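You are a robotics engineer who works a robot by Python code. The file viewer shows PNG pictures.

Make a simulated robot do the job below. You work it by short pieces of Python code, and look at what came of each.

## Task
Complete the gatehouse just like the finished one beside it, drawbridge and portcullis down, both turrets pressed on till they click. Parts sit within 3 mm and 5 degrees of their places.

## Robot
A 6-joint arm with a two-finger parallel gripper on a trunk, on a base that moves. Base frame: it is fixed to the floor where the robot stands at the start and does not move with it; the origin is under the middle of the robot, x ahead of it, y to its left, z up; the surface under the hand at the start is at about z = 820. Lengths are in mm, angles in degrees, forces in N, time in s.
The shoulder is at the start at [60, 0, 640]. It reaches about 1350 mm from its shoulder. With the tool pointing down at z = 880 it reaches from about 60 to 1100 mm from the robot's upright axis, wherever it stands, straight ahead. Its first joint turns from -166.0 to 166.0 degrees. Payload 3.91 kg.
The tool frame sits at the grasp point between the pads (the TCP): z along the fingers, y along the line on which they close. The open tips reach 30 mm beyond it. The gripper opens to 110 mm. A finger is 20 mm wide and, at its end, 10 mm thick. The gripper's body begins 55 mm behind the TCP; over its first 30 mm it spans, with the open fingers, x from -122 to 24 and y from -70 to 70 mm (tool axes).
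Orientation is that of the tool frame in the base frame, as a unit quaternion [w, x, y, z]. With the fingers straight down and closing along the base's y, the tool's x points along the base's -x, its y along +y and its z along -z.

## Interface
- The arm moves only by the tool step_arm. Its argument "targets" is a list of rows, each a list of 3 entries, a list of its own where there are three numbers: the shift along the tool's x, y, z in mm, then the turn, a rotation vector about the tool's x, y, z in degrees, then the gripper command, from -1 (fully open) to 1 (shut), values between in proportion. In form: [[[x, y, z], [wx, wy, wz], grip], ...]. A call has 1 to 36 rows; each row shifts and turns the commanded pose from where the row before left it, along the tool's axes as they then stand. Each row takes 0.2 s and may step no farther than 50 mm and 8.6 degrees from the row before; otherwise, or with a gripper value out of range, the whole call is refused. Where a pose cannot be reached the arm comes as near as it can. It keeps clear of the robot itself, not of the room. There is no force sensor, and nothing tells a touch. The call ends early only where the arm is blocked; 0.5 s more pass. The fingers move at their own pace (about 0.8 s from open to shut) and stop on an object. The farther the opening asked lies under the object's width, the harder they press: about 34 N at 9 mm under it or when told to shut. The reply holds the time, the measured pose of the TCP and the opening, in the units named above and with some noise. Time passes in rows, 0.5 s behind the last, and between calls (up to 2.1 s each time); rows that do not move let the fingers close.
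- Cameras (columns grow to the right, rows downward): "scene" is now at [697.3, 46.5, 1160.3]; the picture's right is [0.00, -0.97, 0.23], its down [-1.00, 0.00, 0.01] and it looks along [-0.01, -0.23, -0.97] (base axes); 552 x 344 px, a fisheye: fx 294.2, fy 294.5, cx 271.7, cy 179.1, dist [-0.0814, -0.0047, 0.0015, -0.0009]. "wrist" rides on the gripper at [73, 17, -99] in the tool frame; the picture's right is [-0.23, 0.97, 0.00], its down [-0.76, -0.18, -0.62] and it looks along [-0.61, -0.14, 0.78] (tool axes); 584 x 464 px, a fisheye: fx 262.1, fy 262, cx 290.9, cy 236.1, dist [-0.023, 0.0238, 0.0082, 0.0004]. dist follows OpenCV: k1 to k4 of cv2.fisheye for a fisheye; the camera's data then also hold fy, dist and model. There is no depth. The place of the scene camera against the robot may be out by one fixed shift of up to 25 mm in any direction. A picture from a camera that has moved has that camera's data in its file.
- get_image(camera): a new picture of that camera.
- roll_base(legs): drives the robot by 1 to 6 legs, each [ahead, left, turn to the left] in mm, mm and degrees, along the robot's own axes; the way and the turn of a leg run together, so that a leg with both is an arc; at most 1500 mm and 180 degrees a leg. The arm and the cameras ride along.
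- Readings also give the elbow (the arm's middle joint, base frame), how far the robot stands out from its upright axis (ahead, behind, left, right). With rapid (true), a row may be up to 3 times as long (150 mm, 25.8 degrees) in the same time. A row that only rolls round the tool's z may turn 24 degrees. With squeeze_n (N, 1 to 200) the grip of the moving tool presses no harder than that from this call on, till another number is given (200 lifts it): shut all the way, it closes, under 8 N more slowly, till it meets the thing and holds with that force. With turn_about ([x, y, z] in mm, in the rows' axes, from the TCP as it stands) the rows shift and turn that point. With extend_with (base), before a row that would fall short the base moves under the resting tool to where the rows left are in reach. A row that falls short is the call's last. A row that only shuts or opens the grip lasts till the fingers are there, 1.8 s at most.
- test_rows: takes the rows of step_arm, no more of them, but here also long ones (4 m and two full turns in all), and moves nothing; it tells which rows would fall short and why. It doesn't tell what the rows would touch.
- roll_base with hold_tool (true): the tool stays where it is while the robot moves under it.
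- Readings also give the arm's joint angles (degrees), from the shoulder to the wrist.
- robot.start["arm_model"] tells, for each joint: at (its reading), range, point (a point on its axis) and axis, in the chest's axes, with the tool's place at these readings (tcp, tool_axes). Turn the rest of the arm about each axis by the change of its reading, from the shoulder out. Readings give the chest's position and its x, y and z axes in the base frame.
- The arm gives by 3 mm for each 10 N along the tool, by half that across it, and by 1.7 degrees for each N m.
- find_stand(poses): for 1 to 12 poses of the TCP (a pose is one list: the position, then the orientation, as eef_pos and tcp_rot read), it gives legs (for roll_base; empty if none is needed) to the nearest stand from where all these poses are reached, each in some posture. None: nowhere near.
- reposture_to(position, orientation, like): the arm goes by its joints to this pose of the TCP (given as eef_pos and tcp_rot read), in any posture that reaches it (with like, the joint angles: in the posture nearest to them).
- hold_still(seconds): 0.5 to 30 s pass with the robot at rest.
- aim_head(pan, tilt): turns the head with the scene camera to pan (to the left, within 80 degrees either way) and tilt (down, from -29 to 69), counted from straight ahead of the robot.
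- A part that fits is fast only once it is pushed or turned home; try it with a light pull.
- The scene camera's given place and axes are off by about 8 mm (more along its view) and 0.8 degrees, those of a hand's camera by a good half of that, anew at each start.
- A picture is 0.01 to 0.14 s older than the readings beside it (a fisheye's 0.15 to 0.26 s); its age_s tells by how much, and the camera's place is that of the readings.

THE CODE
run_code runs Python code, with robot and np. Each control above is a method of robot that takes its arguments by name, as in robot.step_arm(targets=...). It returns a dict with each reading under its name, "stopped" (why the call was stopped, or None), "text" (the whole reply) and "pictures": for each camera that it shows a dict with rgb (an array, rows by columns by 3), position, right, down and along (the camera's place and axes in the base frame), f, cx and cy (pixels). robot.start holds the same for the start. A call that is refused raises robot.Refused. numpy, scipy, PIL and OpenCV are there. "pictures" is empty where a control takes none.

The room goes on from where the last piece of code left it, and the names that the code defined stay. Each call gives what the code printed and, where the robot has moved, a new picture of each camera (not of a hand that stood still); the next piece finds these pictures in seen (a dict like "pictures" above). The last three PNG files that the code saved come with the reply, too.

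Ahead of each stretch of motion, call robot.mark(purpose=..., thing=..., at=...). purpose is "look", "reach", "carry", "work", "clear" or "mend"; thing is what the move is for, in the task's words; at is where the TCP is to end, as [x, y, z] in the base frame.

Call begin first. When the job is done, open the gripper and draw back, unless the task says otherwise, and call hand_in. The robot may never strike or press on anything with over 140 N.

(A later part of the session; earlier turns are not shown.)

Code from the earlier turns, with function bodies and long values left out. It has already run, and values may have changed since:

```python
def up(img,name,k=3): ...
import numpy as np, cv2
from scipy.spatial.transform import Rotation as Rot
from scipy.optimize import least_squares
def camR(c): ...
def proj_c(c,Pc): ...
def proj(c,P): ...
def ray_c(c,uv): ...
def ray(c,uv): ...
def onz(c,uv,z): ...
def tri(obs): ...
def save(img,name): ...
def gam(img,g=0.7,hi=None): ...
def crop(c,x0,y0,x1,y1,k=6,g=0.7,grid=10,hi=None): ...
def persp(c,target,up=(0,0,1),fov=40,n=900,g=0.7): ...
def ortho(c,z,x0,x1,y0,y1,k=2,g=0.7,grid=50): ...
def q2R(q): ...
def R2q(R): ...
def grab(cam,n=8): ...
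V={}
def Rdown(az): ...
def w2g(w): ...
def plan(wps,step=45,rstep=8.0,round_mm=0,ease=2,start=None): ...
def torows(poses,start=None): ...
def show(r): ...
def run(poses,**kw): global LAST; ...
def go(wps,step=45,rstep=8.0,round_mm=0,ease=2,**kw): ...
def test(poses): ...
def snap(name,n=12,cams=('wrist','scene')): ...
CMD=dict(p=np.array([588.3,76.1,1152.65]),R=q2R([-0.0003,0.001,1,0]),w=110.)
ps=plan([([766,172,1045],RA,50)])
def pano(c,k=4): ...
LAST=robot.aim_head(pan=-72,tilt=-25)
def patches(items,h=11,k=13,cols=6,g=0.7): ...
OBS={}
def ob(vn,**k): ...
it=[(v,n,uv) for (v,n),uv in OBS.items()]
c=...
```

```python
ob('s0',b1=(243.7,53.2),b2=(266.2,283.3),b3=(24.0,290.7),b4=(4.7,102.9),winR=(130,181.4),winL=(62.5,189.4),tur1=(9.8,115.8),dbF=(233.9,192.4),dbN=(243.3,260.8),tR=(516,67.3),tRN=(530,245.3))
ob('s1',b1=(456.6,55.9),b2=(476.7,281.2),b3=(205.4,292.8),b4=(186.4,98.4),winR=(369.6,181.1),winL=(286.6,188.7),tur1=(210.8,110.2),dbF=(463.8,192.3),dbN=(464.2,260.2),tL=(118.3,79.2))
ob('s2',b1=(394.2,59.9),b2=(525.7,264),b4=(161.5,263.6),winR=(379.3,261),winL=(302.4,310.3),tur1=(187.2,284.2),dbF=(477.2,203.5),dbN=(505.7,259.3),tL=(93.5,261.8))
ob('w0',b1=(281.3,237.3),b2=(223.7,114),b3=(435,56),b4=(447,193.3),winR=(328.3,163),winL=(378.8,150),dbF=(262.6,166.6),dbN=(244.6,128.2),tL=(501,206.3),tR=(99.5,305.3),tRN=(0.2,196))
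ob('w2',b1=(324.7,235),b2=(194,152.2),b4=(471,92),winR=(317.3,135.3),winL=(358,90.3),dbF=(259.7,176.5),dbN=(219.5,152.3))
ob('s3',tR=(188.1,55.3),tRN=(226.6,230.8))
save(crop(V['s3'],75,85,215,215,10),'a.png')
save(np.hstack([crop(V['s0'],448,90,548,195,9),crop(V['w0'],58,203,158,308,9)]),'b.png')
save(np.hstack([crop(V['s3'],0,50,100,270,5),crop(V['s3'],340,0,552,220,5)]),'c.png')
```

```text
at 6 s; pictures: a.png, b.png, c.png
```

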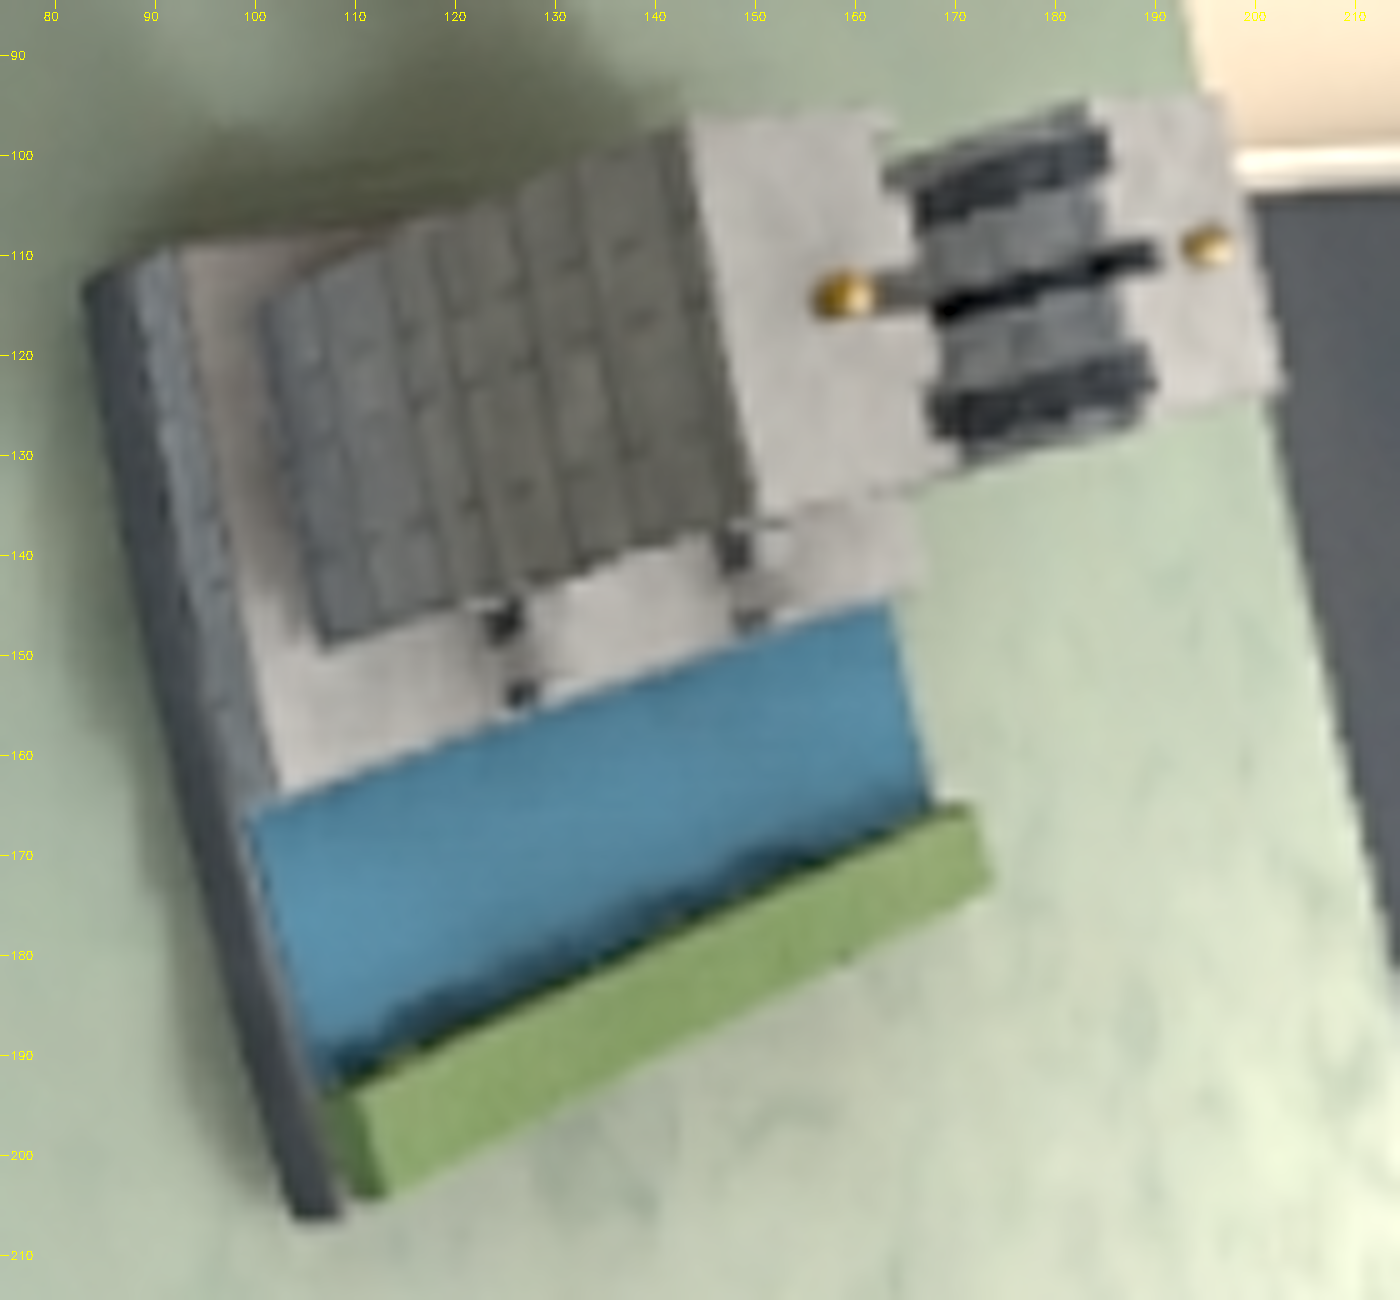

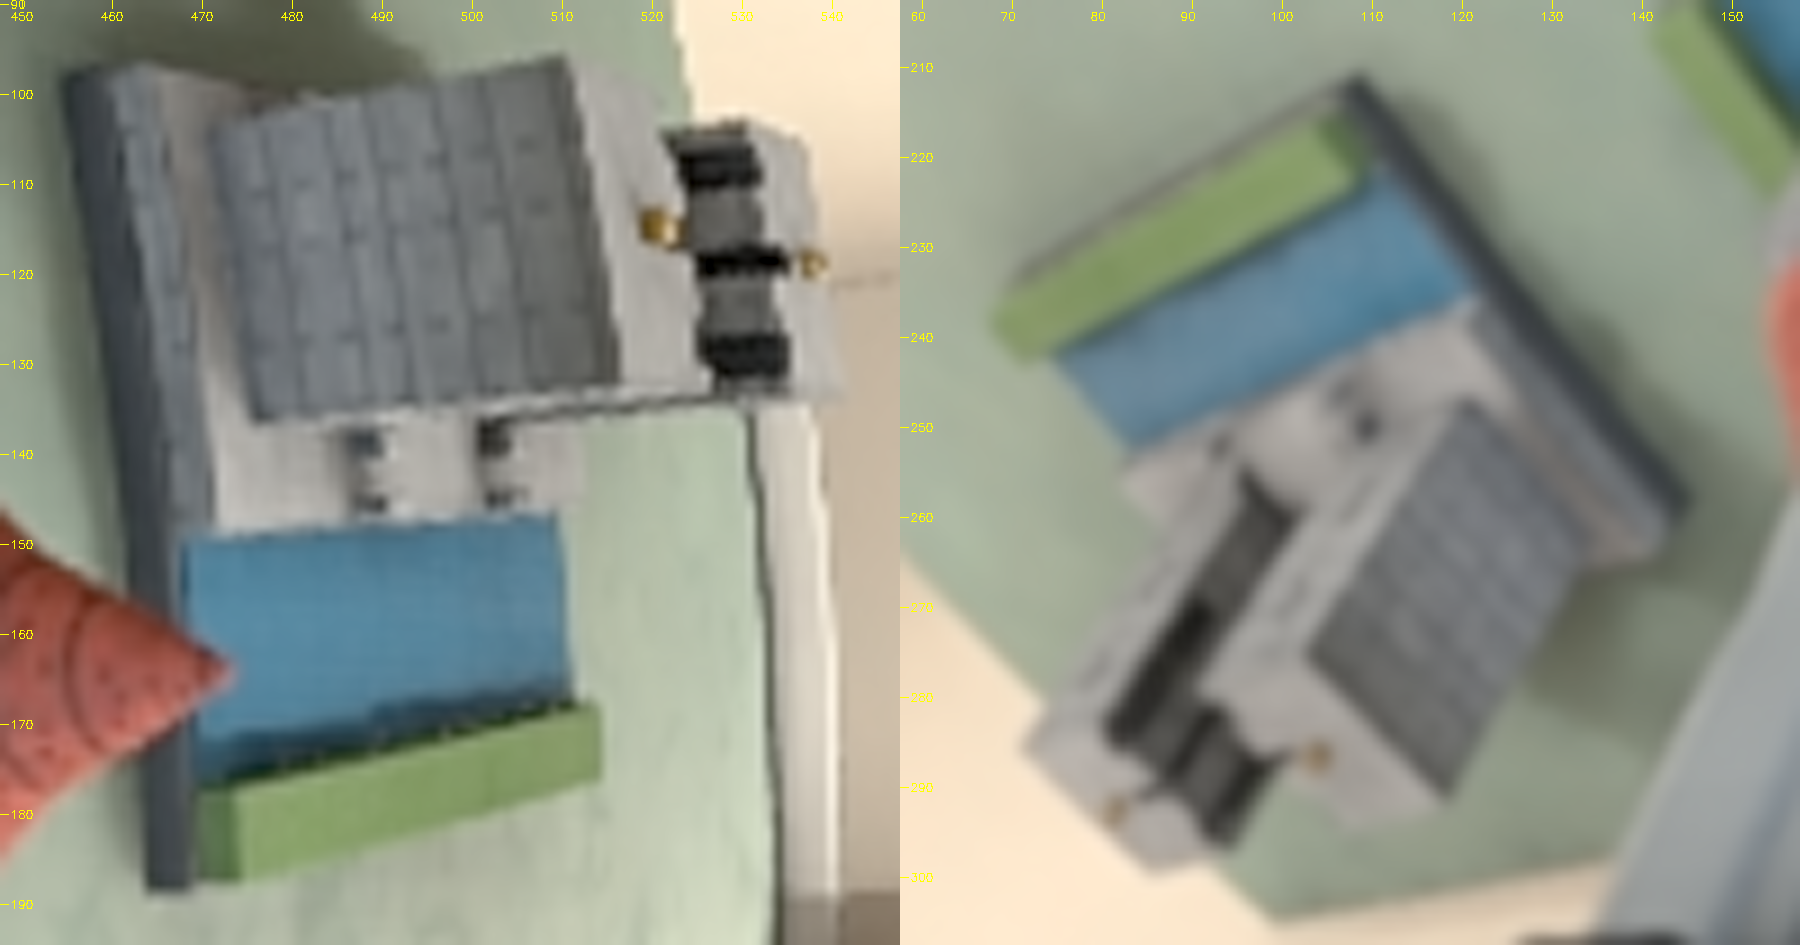

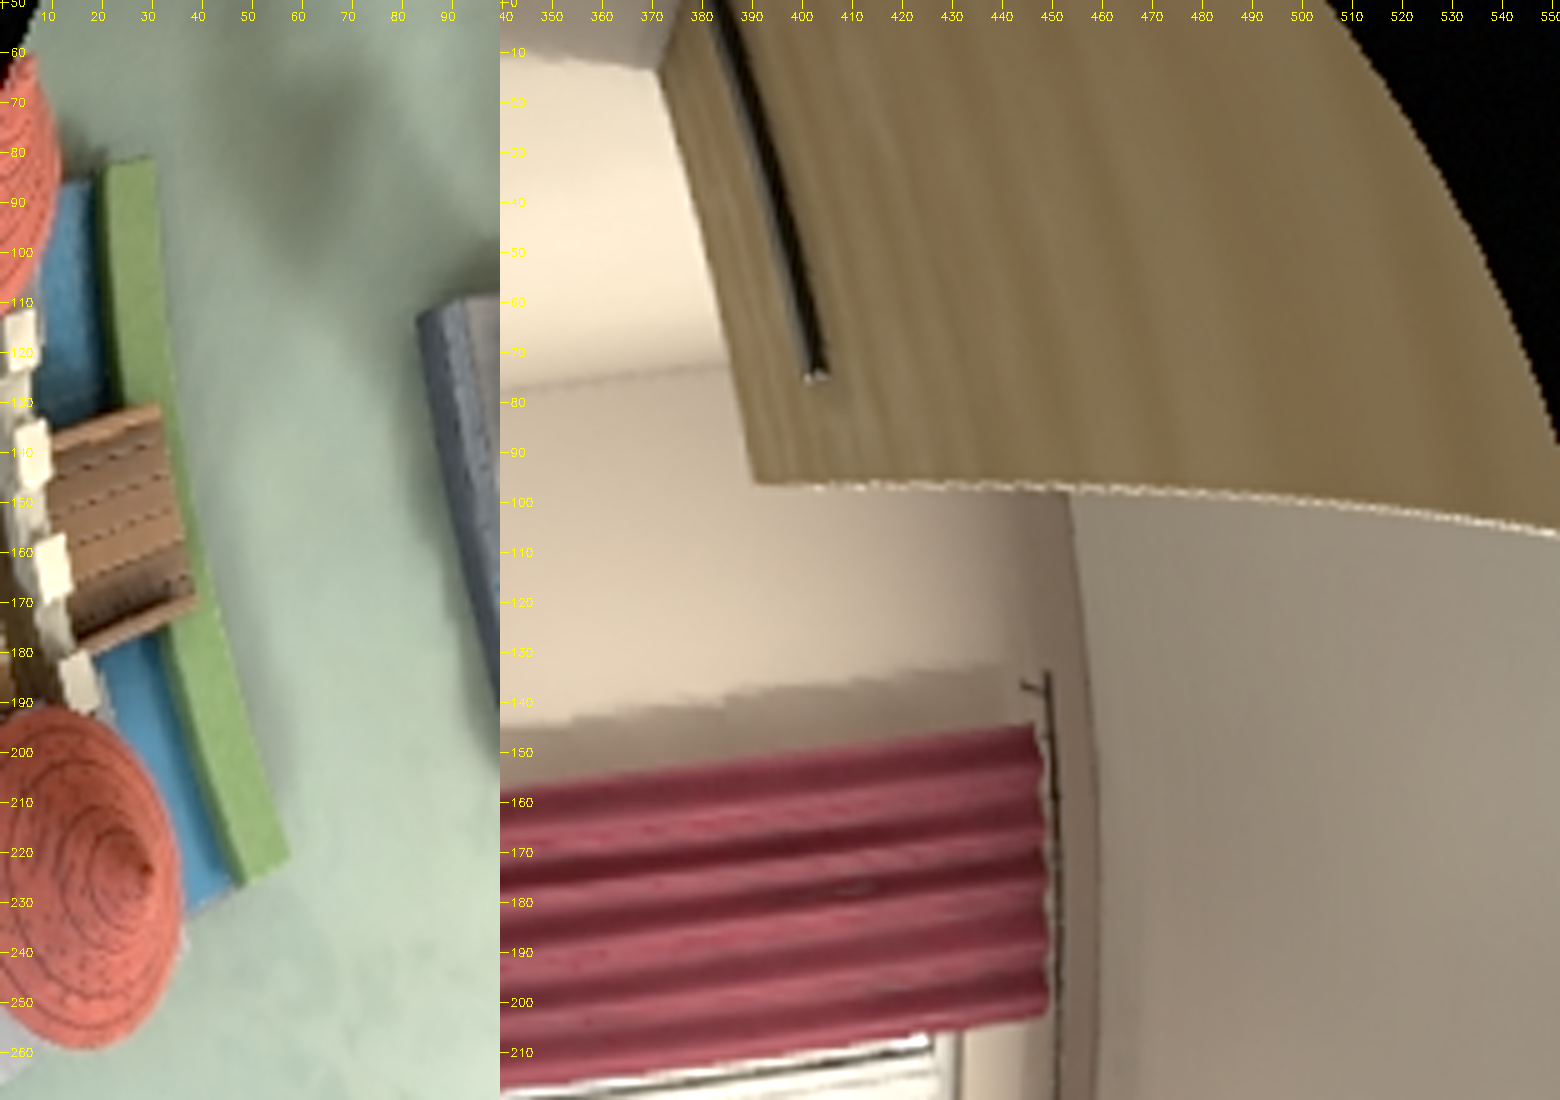

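```python
ob('s3',pegL=(160.0,114.2),pegR=(195.7,109.2),Lor=(143.4,96.2),Lof=(150.2,135.7),Ror=(197,94),Rof=(203,123.5),gLf=(113,204.7),gLr=(110.3,193),gRf=(174.2,172.5),gRr=(171.6,164.5),bsLr=(82.5,112.7),bsLf=(103.5,206.5),Lofb=(106.8,149.7),mtN=(28.8,223.3))
ob('s0',pegL=(521.3,115.2),pegR=(538.5,119),Lor=(510.3,95.7),Lof=(516.5,132.2),Ror=(537,105),Rof=(541,134),gLf=(474.5,187.5),gLr=(473.3,176.8),gRf=(514.5,176),gRr=(513.8,167.3),bsLr=(454.2,97.5),bsLf=(463.7,188.7),Lofb=(475.3,136.7),mtN=(473.8,164),mtF=(441.5,21.3))
ob('w0',pegL=(103.7,287),pegR=(81,293),Lor=(118.5,291.8),Lof=(102.7,275.3),Rof=(71,285.5),Ror=(85.7,299.8),gLf=(103.7,216),gLr=(109,223.5),gRf=(67.3,237.5),gRr=(71.5,243.3),bsLr=(146,257.5),bsLf=(108.7,210.3),Lofb=(120,246.7),mtF=(201.5,311))
lib3=r'''
from scipy.sparse import lil_matrix
CAL=dict(w=np.zeros(6),s=np.zeros(6),sb=np.zeros(3),st=np.zeros(3)); DV={}
def fixcam(vn,cal=None,dv=None):
    cal=cal or CAL; c=V[vn]; R=camR(c); p=np.array(c['position'],float); e=cal[vn[0]]
    p=p+R@e[:3]; R=R@Rot.from_rotvec(e[3:],degrees=True).as_matrix()
    if vn[0]=='s': p=p+cal['sb']+c['Rt']@cal['st']
    d=dv if dv is not None else DV.get(vn)
    if d is not None: p=p+d[:3]; R=Rot.from_rotvec(d[3:],degrees=True).as_matrix()@R
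    o=dict(c); o['position']=p; o['right'],o['down'],o['along']=R.T; return o
C=fixcam
PT={}; SAMEZ=[]; SIG={}
def ba(verbose=True,sp=0.35,sr=0.1):
    names=sorted({n for v,n in OBS if sum(1 for a,b in OBS if b==n)>1}); views=sorted({v for v,n in OBS if n in names})
    for n in names:
        if n not in PT: PT[n]=tri([(C(v),uv) for (v,m),uv in OBS.items() if m==n])[0]
    idx={n:i for i,n in enumerate(names)}
    byv={v:([idx[n] for (a,n) in OBS if a==v and n in idx],np.array([uv for (a,n),uv in OBS.items() if a==v and n in idx]),np.array([SIG.get((a,n),SIG.get(n,0.4)) for (a,n) in OBS if a==v and n in idx])) for v in views}
    x0=np.r_[CAL['w'],CAL['s'],CAL['sb'],CAL['st'],np.concatenate([DV.get(v,np.zeros(6)) for v in views]),np.concatenate([PT[n] for n in names])]
    nv=len(views)
    def un(x): return dict(w=x[:6],s=x[6:12],sb=x[12:15],st=x[15:18]),x[18:18+6*nv].reshape(-1,6),x[18+6*nv:].reshape(-1,3)
    def f(x):
        cal,dv,P=un(x); r=[]
        for i,v in enumerate(views):
            e=((proj(fixcam(v,cal,dv[i]),P[byv[v][0]])-byv[v][1])/byv[v][2][:,None]).ravel(); r.append(e/np.sqrt(np.sqrt(1+(e/2.5)**2)))
        r+=[cal['w']/[3,3,4,.4,.4,.4],cal['s']/[6,6,10,.7,.7,.7],cal['sb']/12,cal['st']/12,(dv/[sp,sp,sp,sr,sr,sr]).ravel()]
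        for grp,s in SAMEZ:
            z=np.array([P[idx[n],2] for n in grp if n in idx]); r.append((z-z.mean())/s)
        return np.concatenate(r)
    sol=least_squares(f,x0,method='lm'); cal,dv,P=un(sol.x); CAL.update(cal)
    sd=np.sqrt(np.diag(np.linalg.inv(sol.jac.T@sol.jac))); cs,_,Ps=un(sd)
    for i,v in enumerate(views): DV[v]=dv[i]
    for n in names: PT[n]=P[idx[n]]
    print('chi2',round(2*sol.cost,1),'dof',len(sol.fun)-len(x0))
    for k in cal: print(k,np.round(cal[k],2),'+-',np.round(cs[k],2))
    if verbose:
        for n in names: print(n,np.round(PT[n],1),np.round(Ps[idx[n]],1),{v:np.round(proj(C(v),PT[n])-uv,1).tolist() for (v,m),uv in OBS.items() if m==n and np.abs(proj(C(v),PT[n])-uv).max()>0.8})
        for v in views: print(v,np.round(DV[v],2))
'''
open('lib3.py','w').write(lib3); exec(lib3)
np.set_printoptions(suppress=True,linewidth=160)
SAMEZ[:]=[(['b1','b2','b3','b4'],.3),(['tL','tR','tRN','bsLr','bsLf'],.7),(['Lor','Lof','Ror','Rof'],.3),(['gLf','gLr','gRf','gRr'],.3),(['pegL','pegR'],.3),(['winL','winR'],.3),(['dbF','dbN'],.3),(['mtN','mtF'],.5)]
ba()
a,b=PT['tL'],PT['tR']; d=(b-a)/np.linalg.norm(b-a); nrm=np.array([-d[1],d[0],0]); print('wall dir',np.degrees(np.arctan2(nrm[1],nrm[0])),nrm@a)
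c=C('s3'); print(c['position'])
for gap in (0,10,20):
    rr=ray(c,(370.8,14)); t=(nrm@a+gap-nrm@c['position'])/(nrm@rr); P=c['position']+t*rr; print('gap',gap,'shelf end at wall',P)
    for uv in ((390.7,96.2),(450,96.5),(550,105.5),(403,75)): Q=onz(c,uv,P[2]); print('   ',np.round(Q),round(nrm@Q))
```

```text
chi2 102.8 dof 130
w [ 1.23 -2.05 -3.48  0.03 -0.36 -0.03] +- [1.94 2.62 3.37 0.17 0.19 0.12]
s [ 1.73  2.59  6.82 -0.06 -0.28 -0.14] +- [1.09 3.69 1.44 0.1  0.16 0.09]
sb [-0.75 -6.74 -3.4 ] +- [2.23 2.   8.68]
st [-2.79 -1.39  4.4 ] +- [3.47 1.85 8.68]
Lof [ 763.5 -388.8  946.5] [2.5 5.5 4.7] {}
Lofb [ 762.8 -389.4  849.3] [2.5 5.8 5.7] {}
Lor [ 819.6 -383.7  946.5] [3.  5.4 4.7] {}
Rof [ 780.5 -549.8  946.5] [2.7 7.7 4.7] {}
Ror [ 837.2 -543.5  946.6] [3.3 7.7 4.7] {}
b1 [838.9  -5.2 829.4] [2.9 1.8 5.4] {}
b2 [569.5 -33.  829.2] [2.  1.9 5.4] {}
b3 [530.8 327.6 829.3] [2.3 3.8 5.4] {}
b4 [801.7 355.4 829.4] [2.6 4.3 5.4] {}
bsLf [ 674.8 -382.8  821.1] [2.  5.2 5.6] {}
bsLr [ 831.6 -365.6  821.2] [3.  5.1 5.6] {}
dbF [677.3   3.6 833.6] [1.9 1.8 5.3] {'w2': [0.0, 1.0]}
dbN [600.9  -5.5 833.8] [1.9 1.8 5.3] {'w2': [-0.9, -0.2]}
gLf [ 676.3 -385.1  845. ] [2.  5.3 5.4] {}
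gLr [ 695.4 -383.1  845. ] [2.  5.3 5.4] {}
gRf [ 698.2 -577.1  844.9] [2.2 7.8 5.4] {}
gRr [ 716.7 -573.6  845. ] [2.3 7.8 5.4] {}
mtF [ 817.2 -130.7 1015.9] [2.9 2.7 4.2] {}
mtN [ 706.  -146.6 1015.7] [2.  2.7 4.1] {}
pegL [ 792.8 -410.3  952.7] [2.8 5.9 4.7] {}
pegR [ 804.8 -520.6  952.7] [3.  7.5 4.7] {}
tL [872.4 533.8 821. ] [3.4 6.6 5.6] {}
tR [1006.5 -751.5  821. ] [ 5.3 10.4  5.6] {}
tRN [ 495.6 -815.7  820.9] [ 3.  11.2  5.6] {}
tur1 [761.5 268.8 899.1] [2.2 3.4 5. ] {}
winL [680.8 204.9 846.6] [1.9 2.6 5.2] {'w2': [1.2, -0.4]}
winR [689.7 115.7 846.4] [1.9 2.  5.2] {}
s0 [ 0.21  0.03  0.05 -0.01  0.05 -0.03]
s1 [-0.22 -0.03 -0.18 -0.05  0.09 -0.01]
s2 [ 0.22 -0.05  0.11  0.02 -0.06 -0.02]
s3 [-0.21  0.04  0.02 -0.    0.04  0.1 ]
w0 [-0.05 -0.04 -0.07 -0.08  0.    0.04]
w2 [ 0.05  0.05  0.07  0.05 -0.03 -0.06]
wall dir 5.959030583408012 923.079618573367
[ 723.53348745  -73.72843989 1198.17304784]
gap 0 shelf end at wall [1006.27295712 -748.96789177 1315.22986106]
    [ 794. -764. 1315.] 710
    [ 748. -364. 1315.] 706
    [ 728. -188. 1315.] 704
    [ 810. -579. 1315.] 746
gap 10 shelf end at wall [1019.66594251 -780.95306924 1320.77468361]
    [ 797. -796. 1321.] 710
    [ 749. -378. 1321.] 705
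    [ 728. -193. 1321.] 704
    [ 814. -603. 1321.] 747
gap 20 shelf end at wall [1033.0589279  -812.93824671 1326.31950617]
    [ 800. -829. 1326.] 710
    [ 750. -391. 1326.] 705
    [ 728. -199. 1326.] 704
    [ 819. -627. 1326.] 749
at 6 s; pictures: none, as the robot has not moved
```

```python
TH=np.radians(5.96); UU=np.array([np.cos(TH),np.sin(TH),0]); VV=np.array([-np.sin(TH),np.cos(TH),0])
def uvz(u,v,z): return u*UU+v*VV+np.array([0,0,z])
def touv(P): P=np.asarray(P); return np.stack([P@UU,P@VV,P[...,2]],-1)
def shelf(poses):
    m=1e9
    for p,R,w in poses:
        u,v,z=touv(p-205*R[:,2]); m=min(m,np.hypot(max(0,705-u),max(0,1312-z)))
    return round(m,1)
RA=Rdown(95.96)
ps=plan([([645,128,1030],Rdown(128),62),([767,171,975],RA,44)],step=35,round_mm=20)
print('wrist centre to shelf',shelf(ps),[shelf([p]) for p in ps]); test(ps)
robot.mark(purpose="look",thing="fingers and portcullis",at=[646,113,1108])
LAST=robot.aim_head(pan=-18,tilt=20); print(LAST['stands out'])
snap('4')
robot.mark(purpose="reach",thing="portcullis",at=[767,171,975])
r=run(ps); print(r['stands out'])
snap('5')
save(np.vstack([crop(V['s4'],0,0,552,344,2,grid=50),crop(V['s5'],0,0,552,344,2,grid=50)]),'a.png')
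save(crop(V['w5'],0,0,584,464,2,grid=50),'b.png')
```

```text
wrist centre to shelf 51.2 [np.float64(51.2), np.float64(58.2), np.float64(75.9), np.float64(88.0), np.float64(95.1), np.float64(107.1), np.float64(119.6), np.float64(127.9), np.float64(132.0)]
every row is in reach
[755.0, 305.0, 305.0, 305.0]
t 10.6 pos [766.6 169.8 977.2] err [-0.4 -1.2  2.2] rot err [0.15 0.33 0.04] w 43.4 J [-13.5, 12.6, 0.0, 84.6, 0.1, 82.8, 97.5] stopped None
[825.0, 305.0, 305.0, 305.0]
at 11 s; pictures: scene, wrist, a.png, b.png
```

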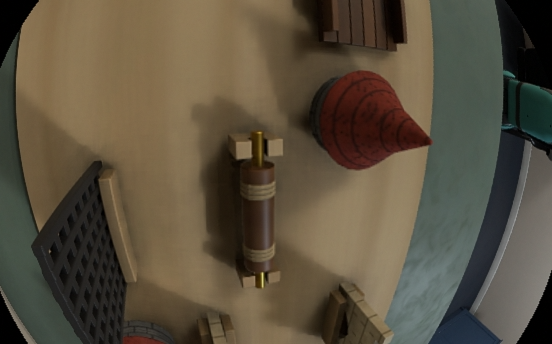

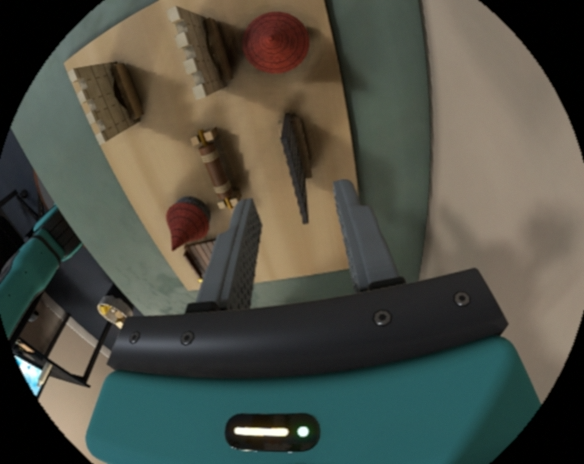

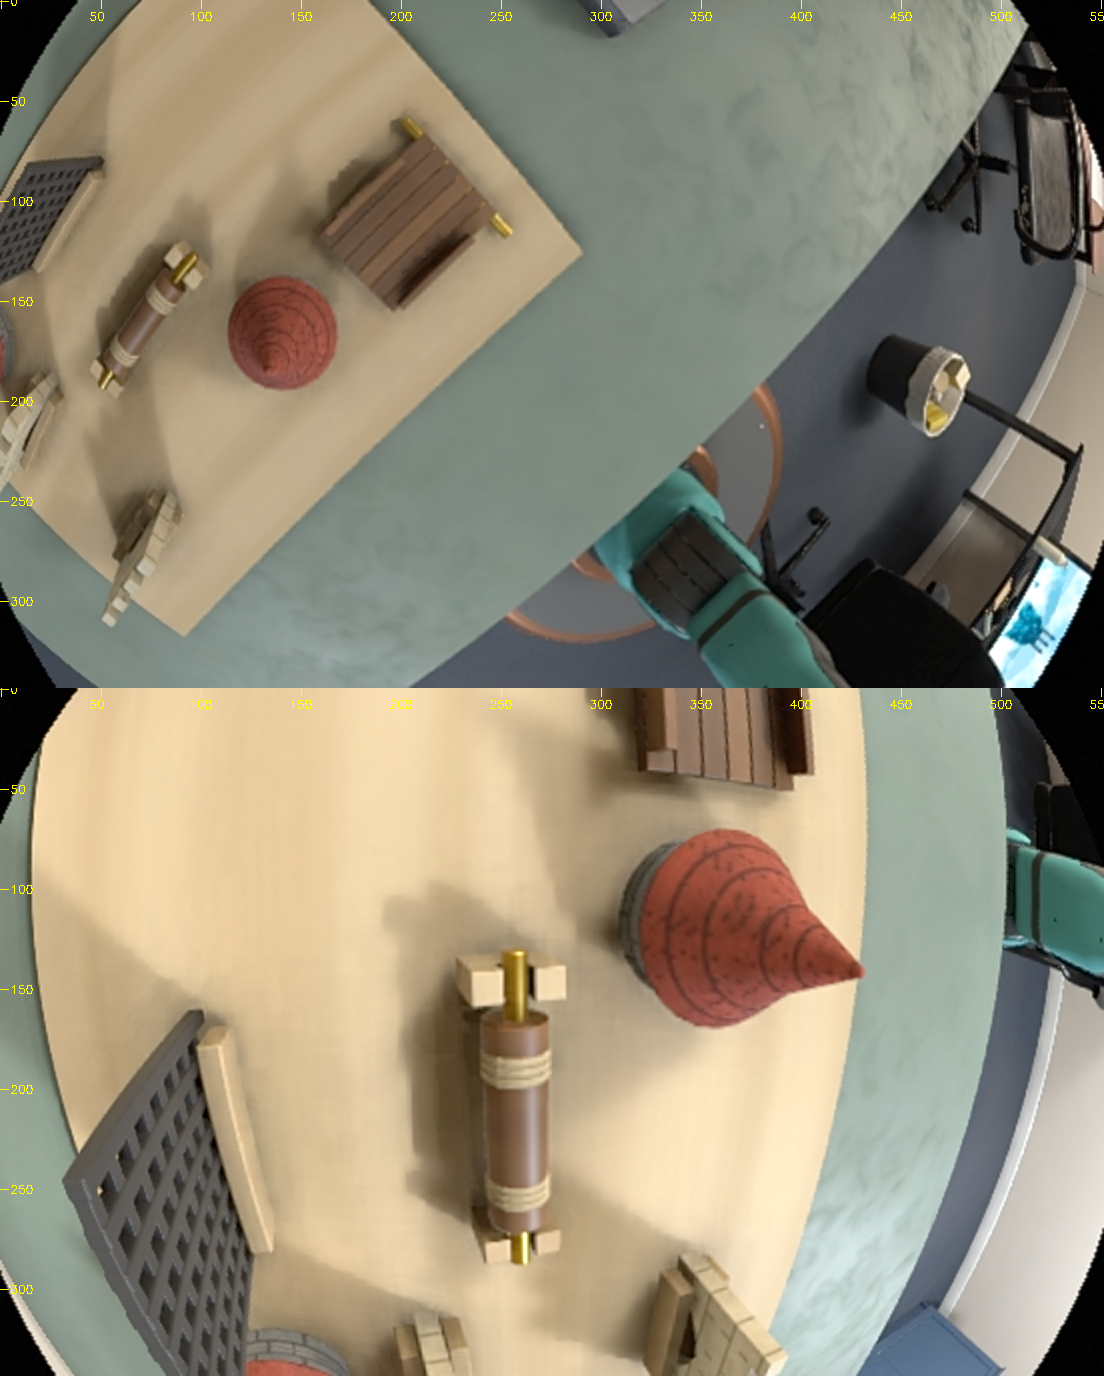

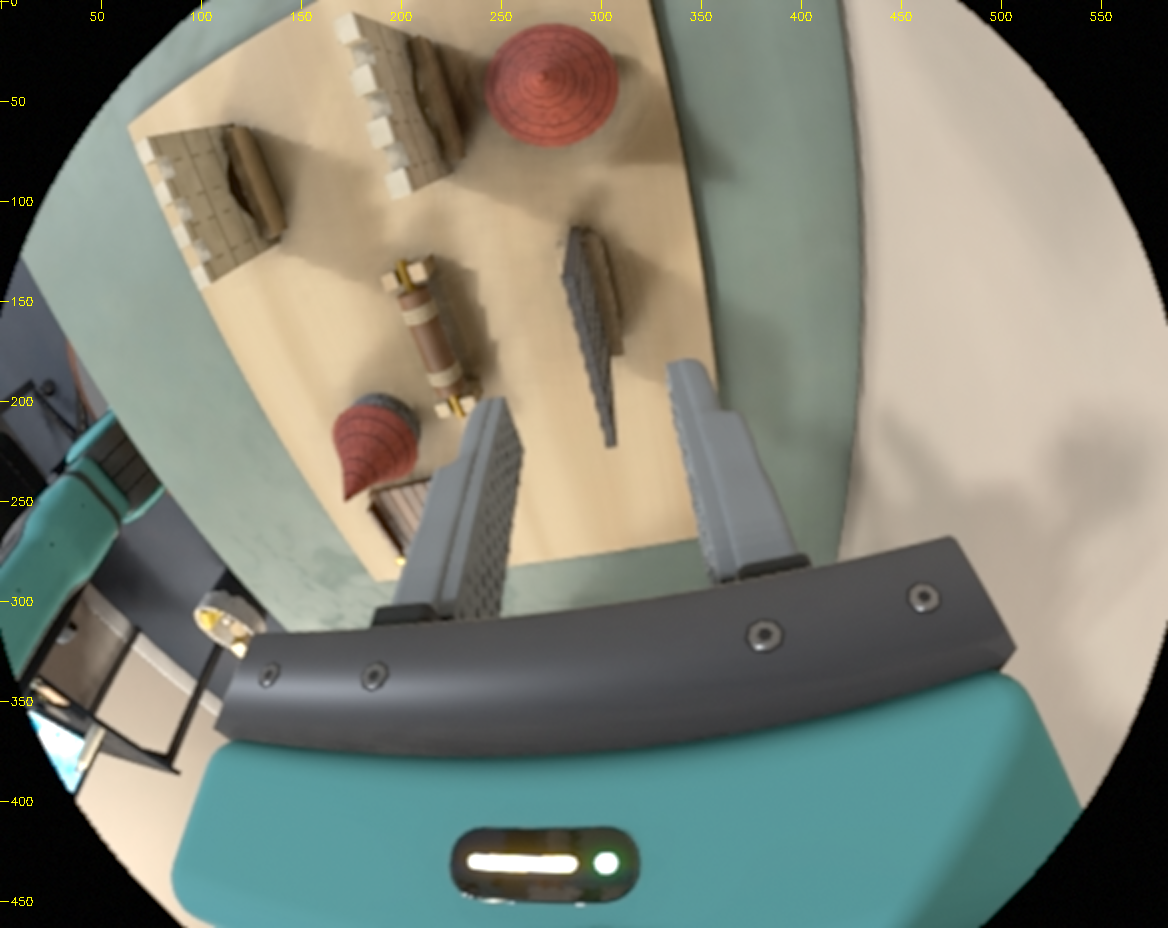

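```python
save(crop(V['w5'],55,0,335,160,6),'a.png')
save(crop(V['w5'],155,100,335,300,7),'b.png')
save(np.hstack([crop(V['s5'],20,150,150,344,6),crop(V['s5'],190,115,300,309,6)]),'c.png')
```

```text
at 11 s; pictures: a.png, b.png, c.png
```

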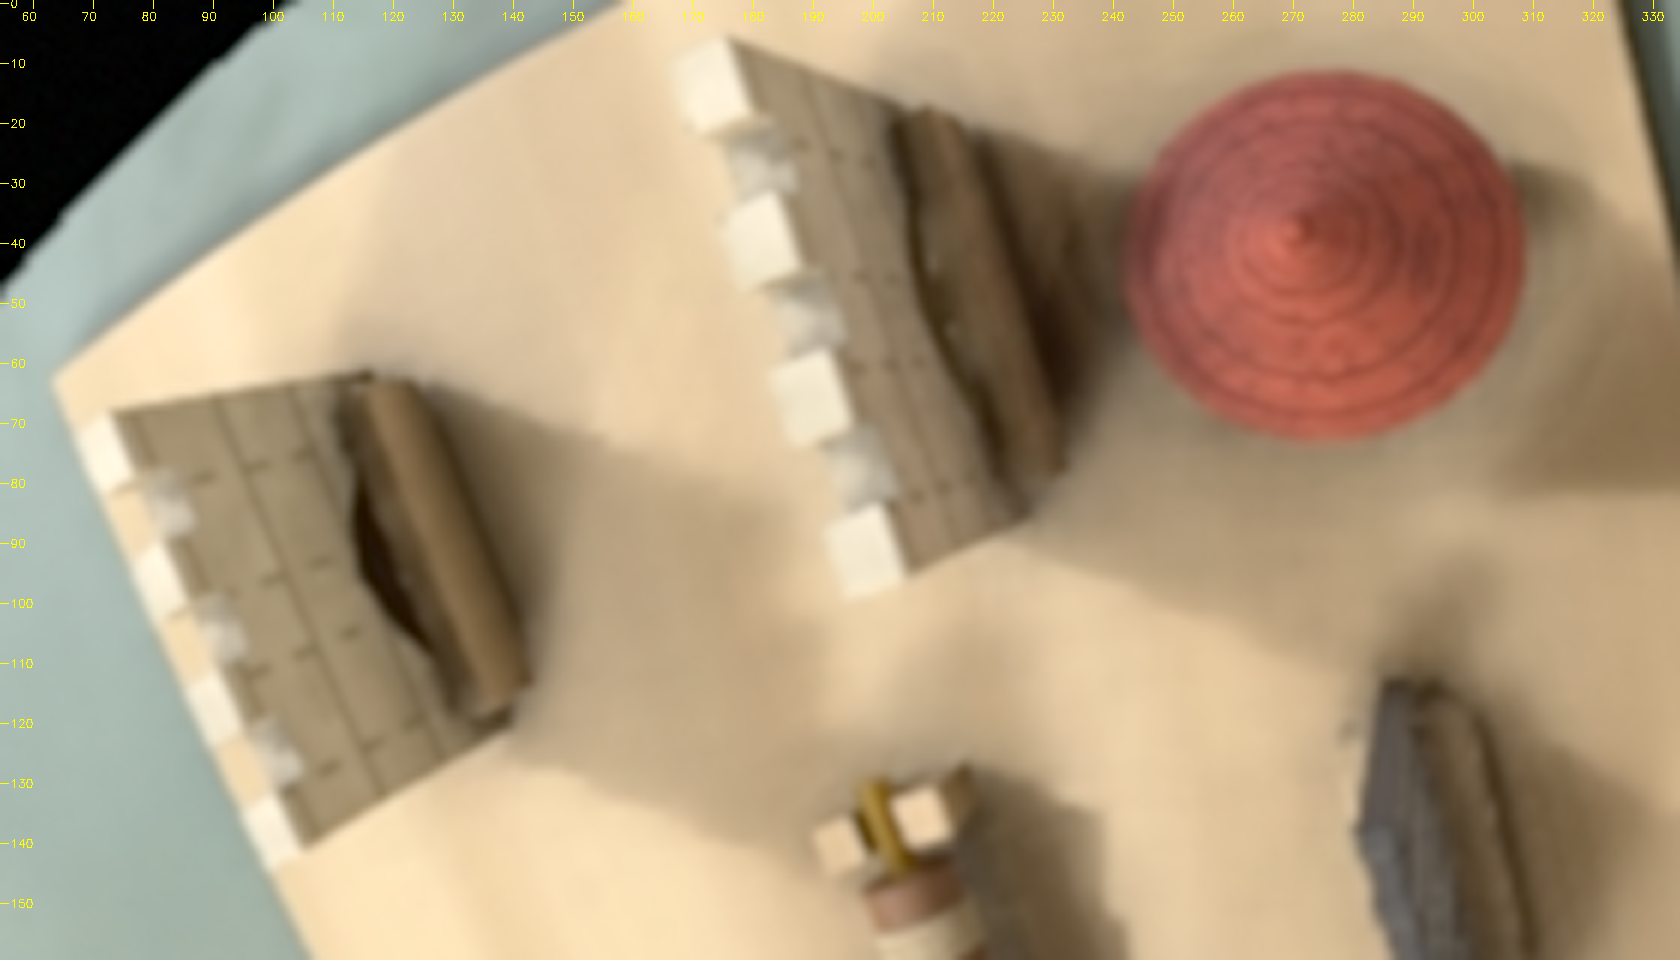

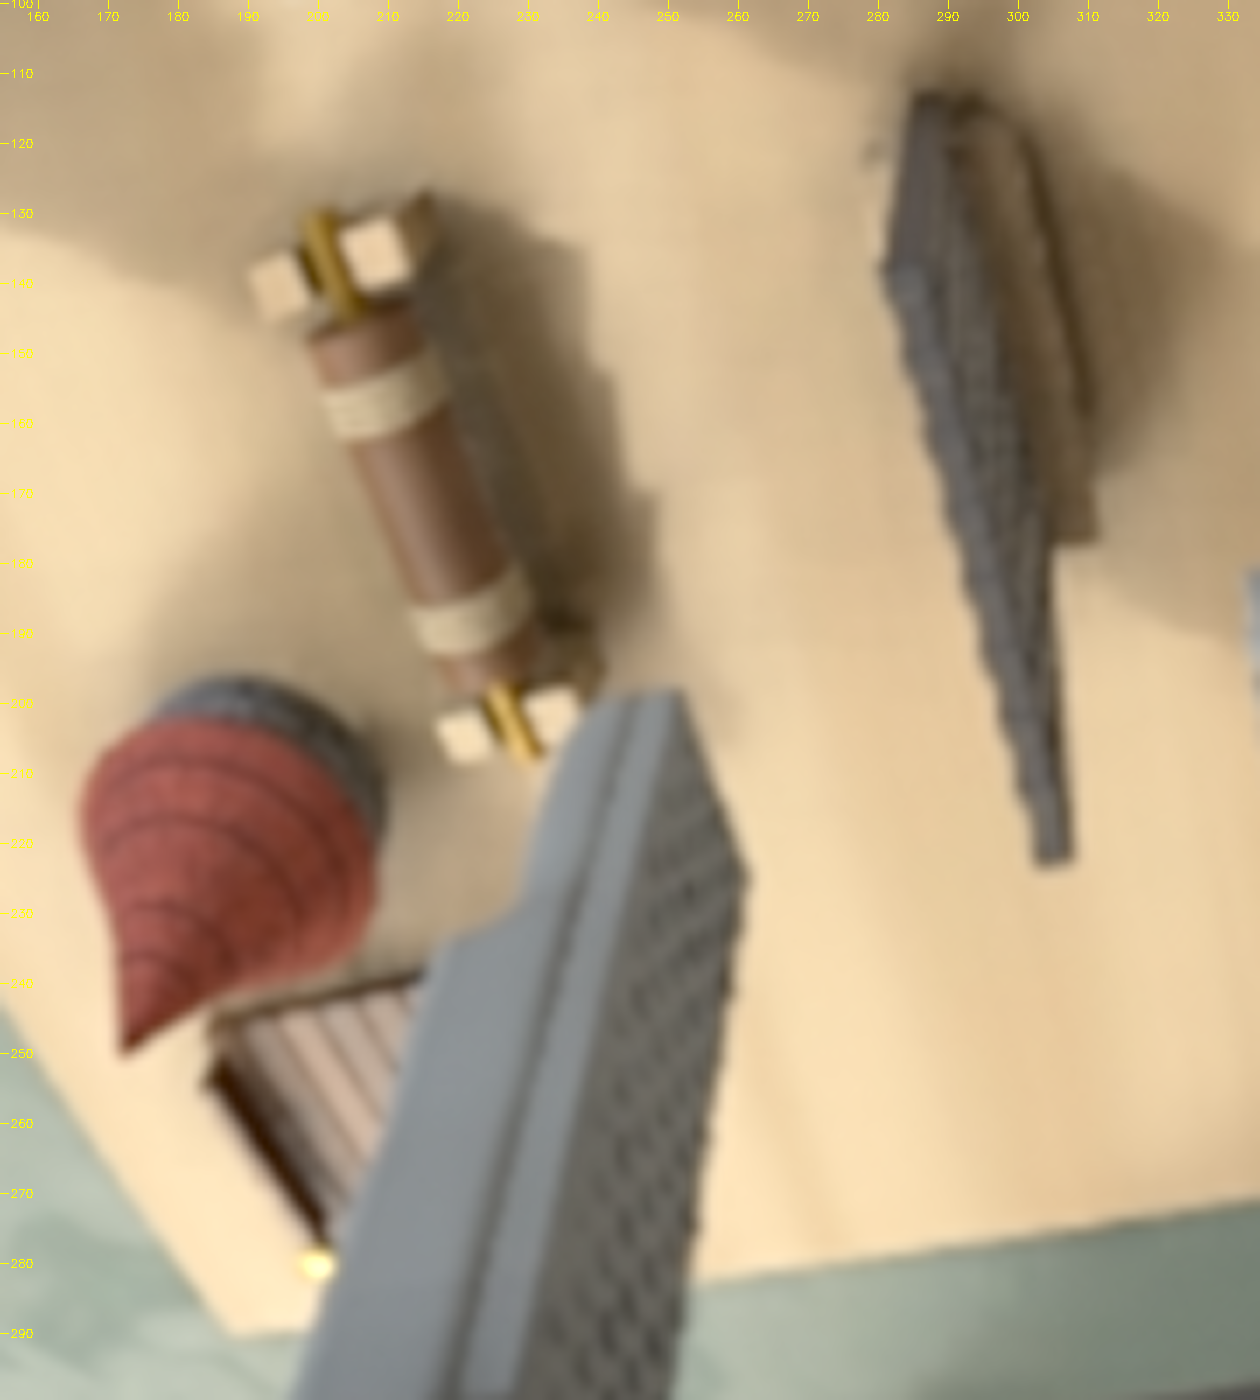

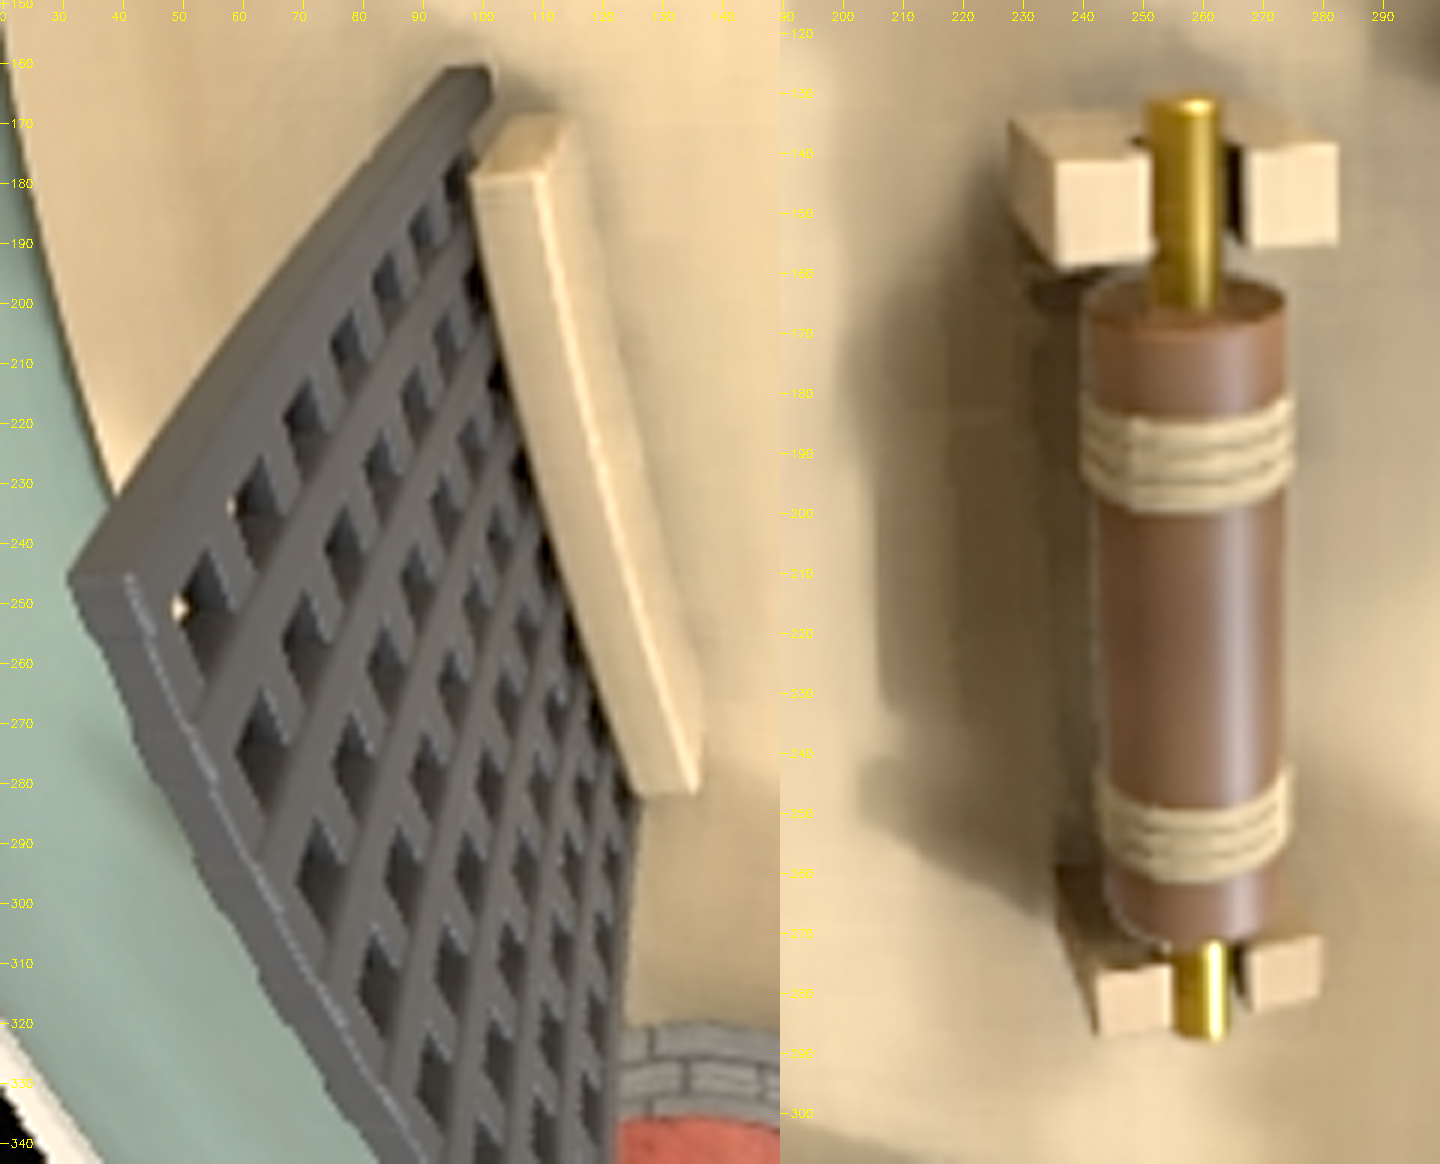

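```python
save(np.hstack([crop(V['s5'],295,0,445,175,6),crop(V['s5'],290,169,420,344,6)]),'a.png')
save(crop(V['s4'],0,45,300,205,6),'b.png')
save(np.hstack([crop(V['s4'],0,170,130,330,6),crop(V['s2'],180,180,340,340,6)]),'c.png')
```

```text
at 11 s; pictures: a.png, b.png, c.png
```

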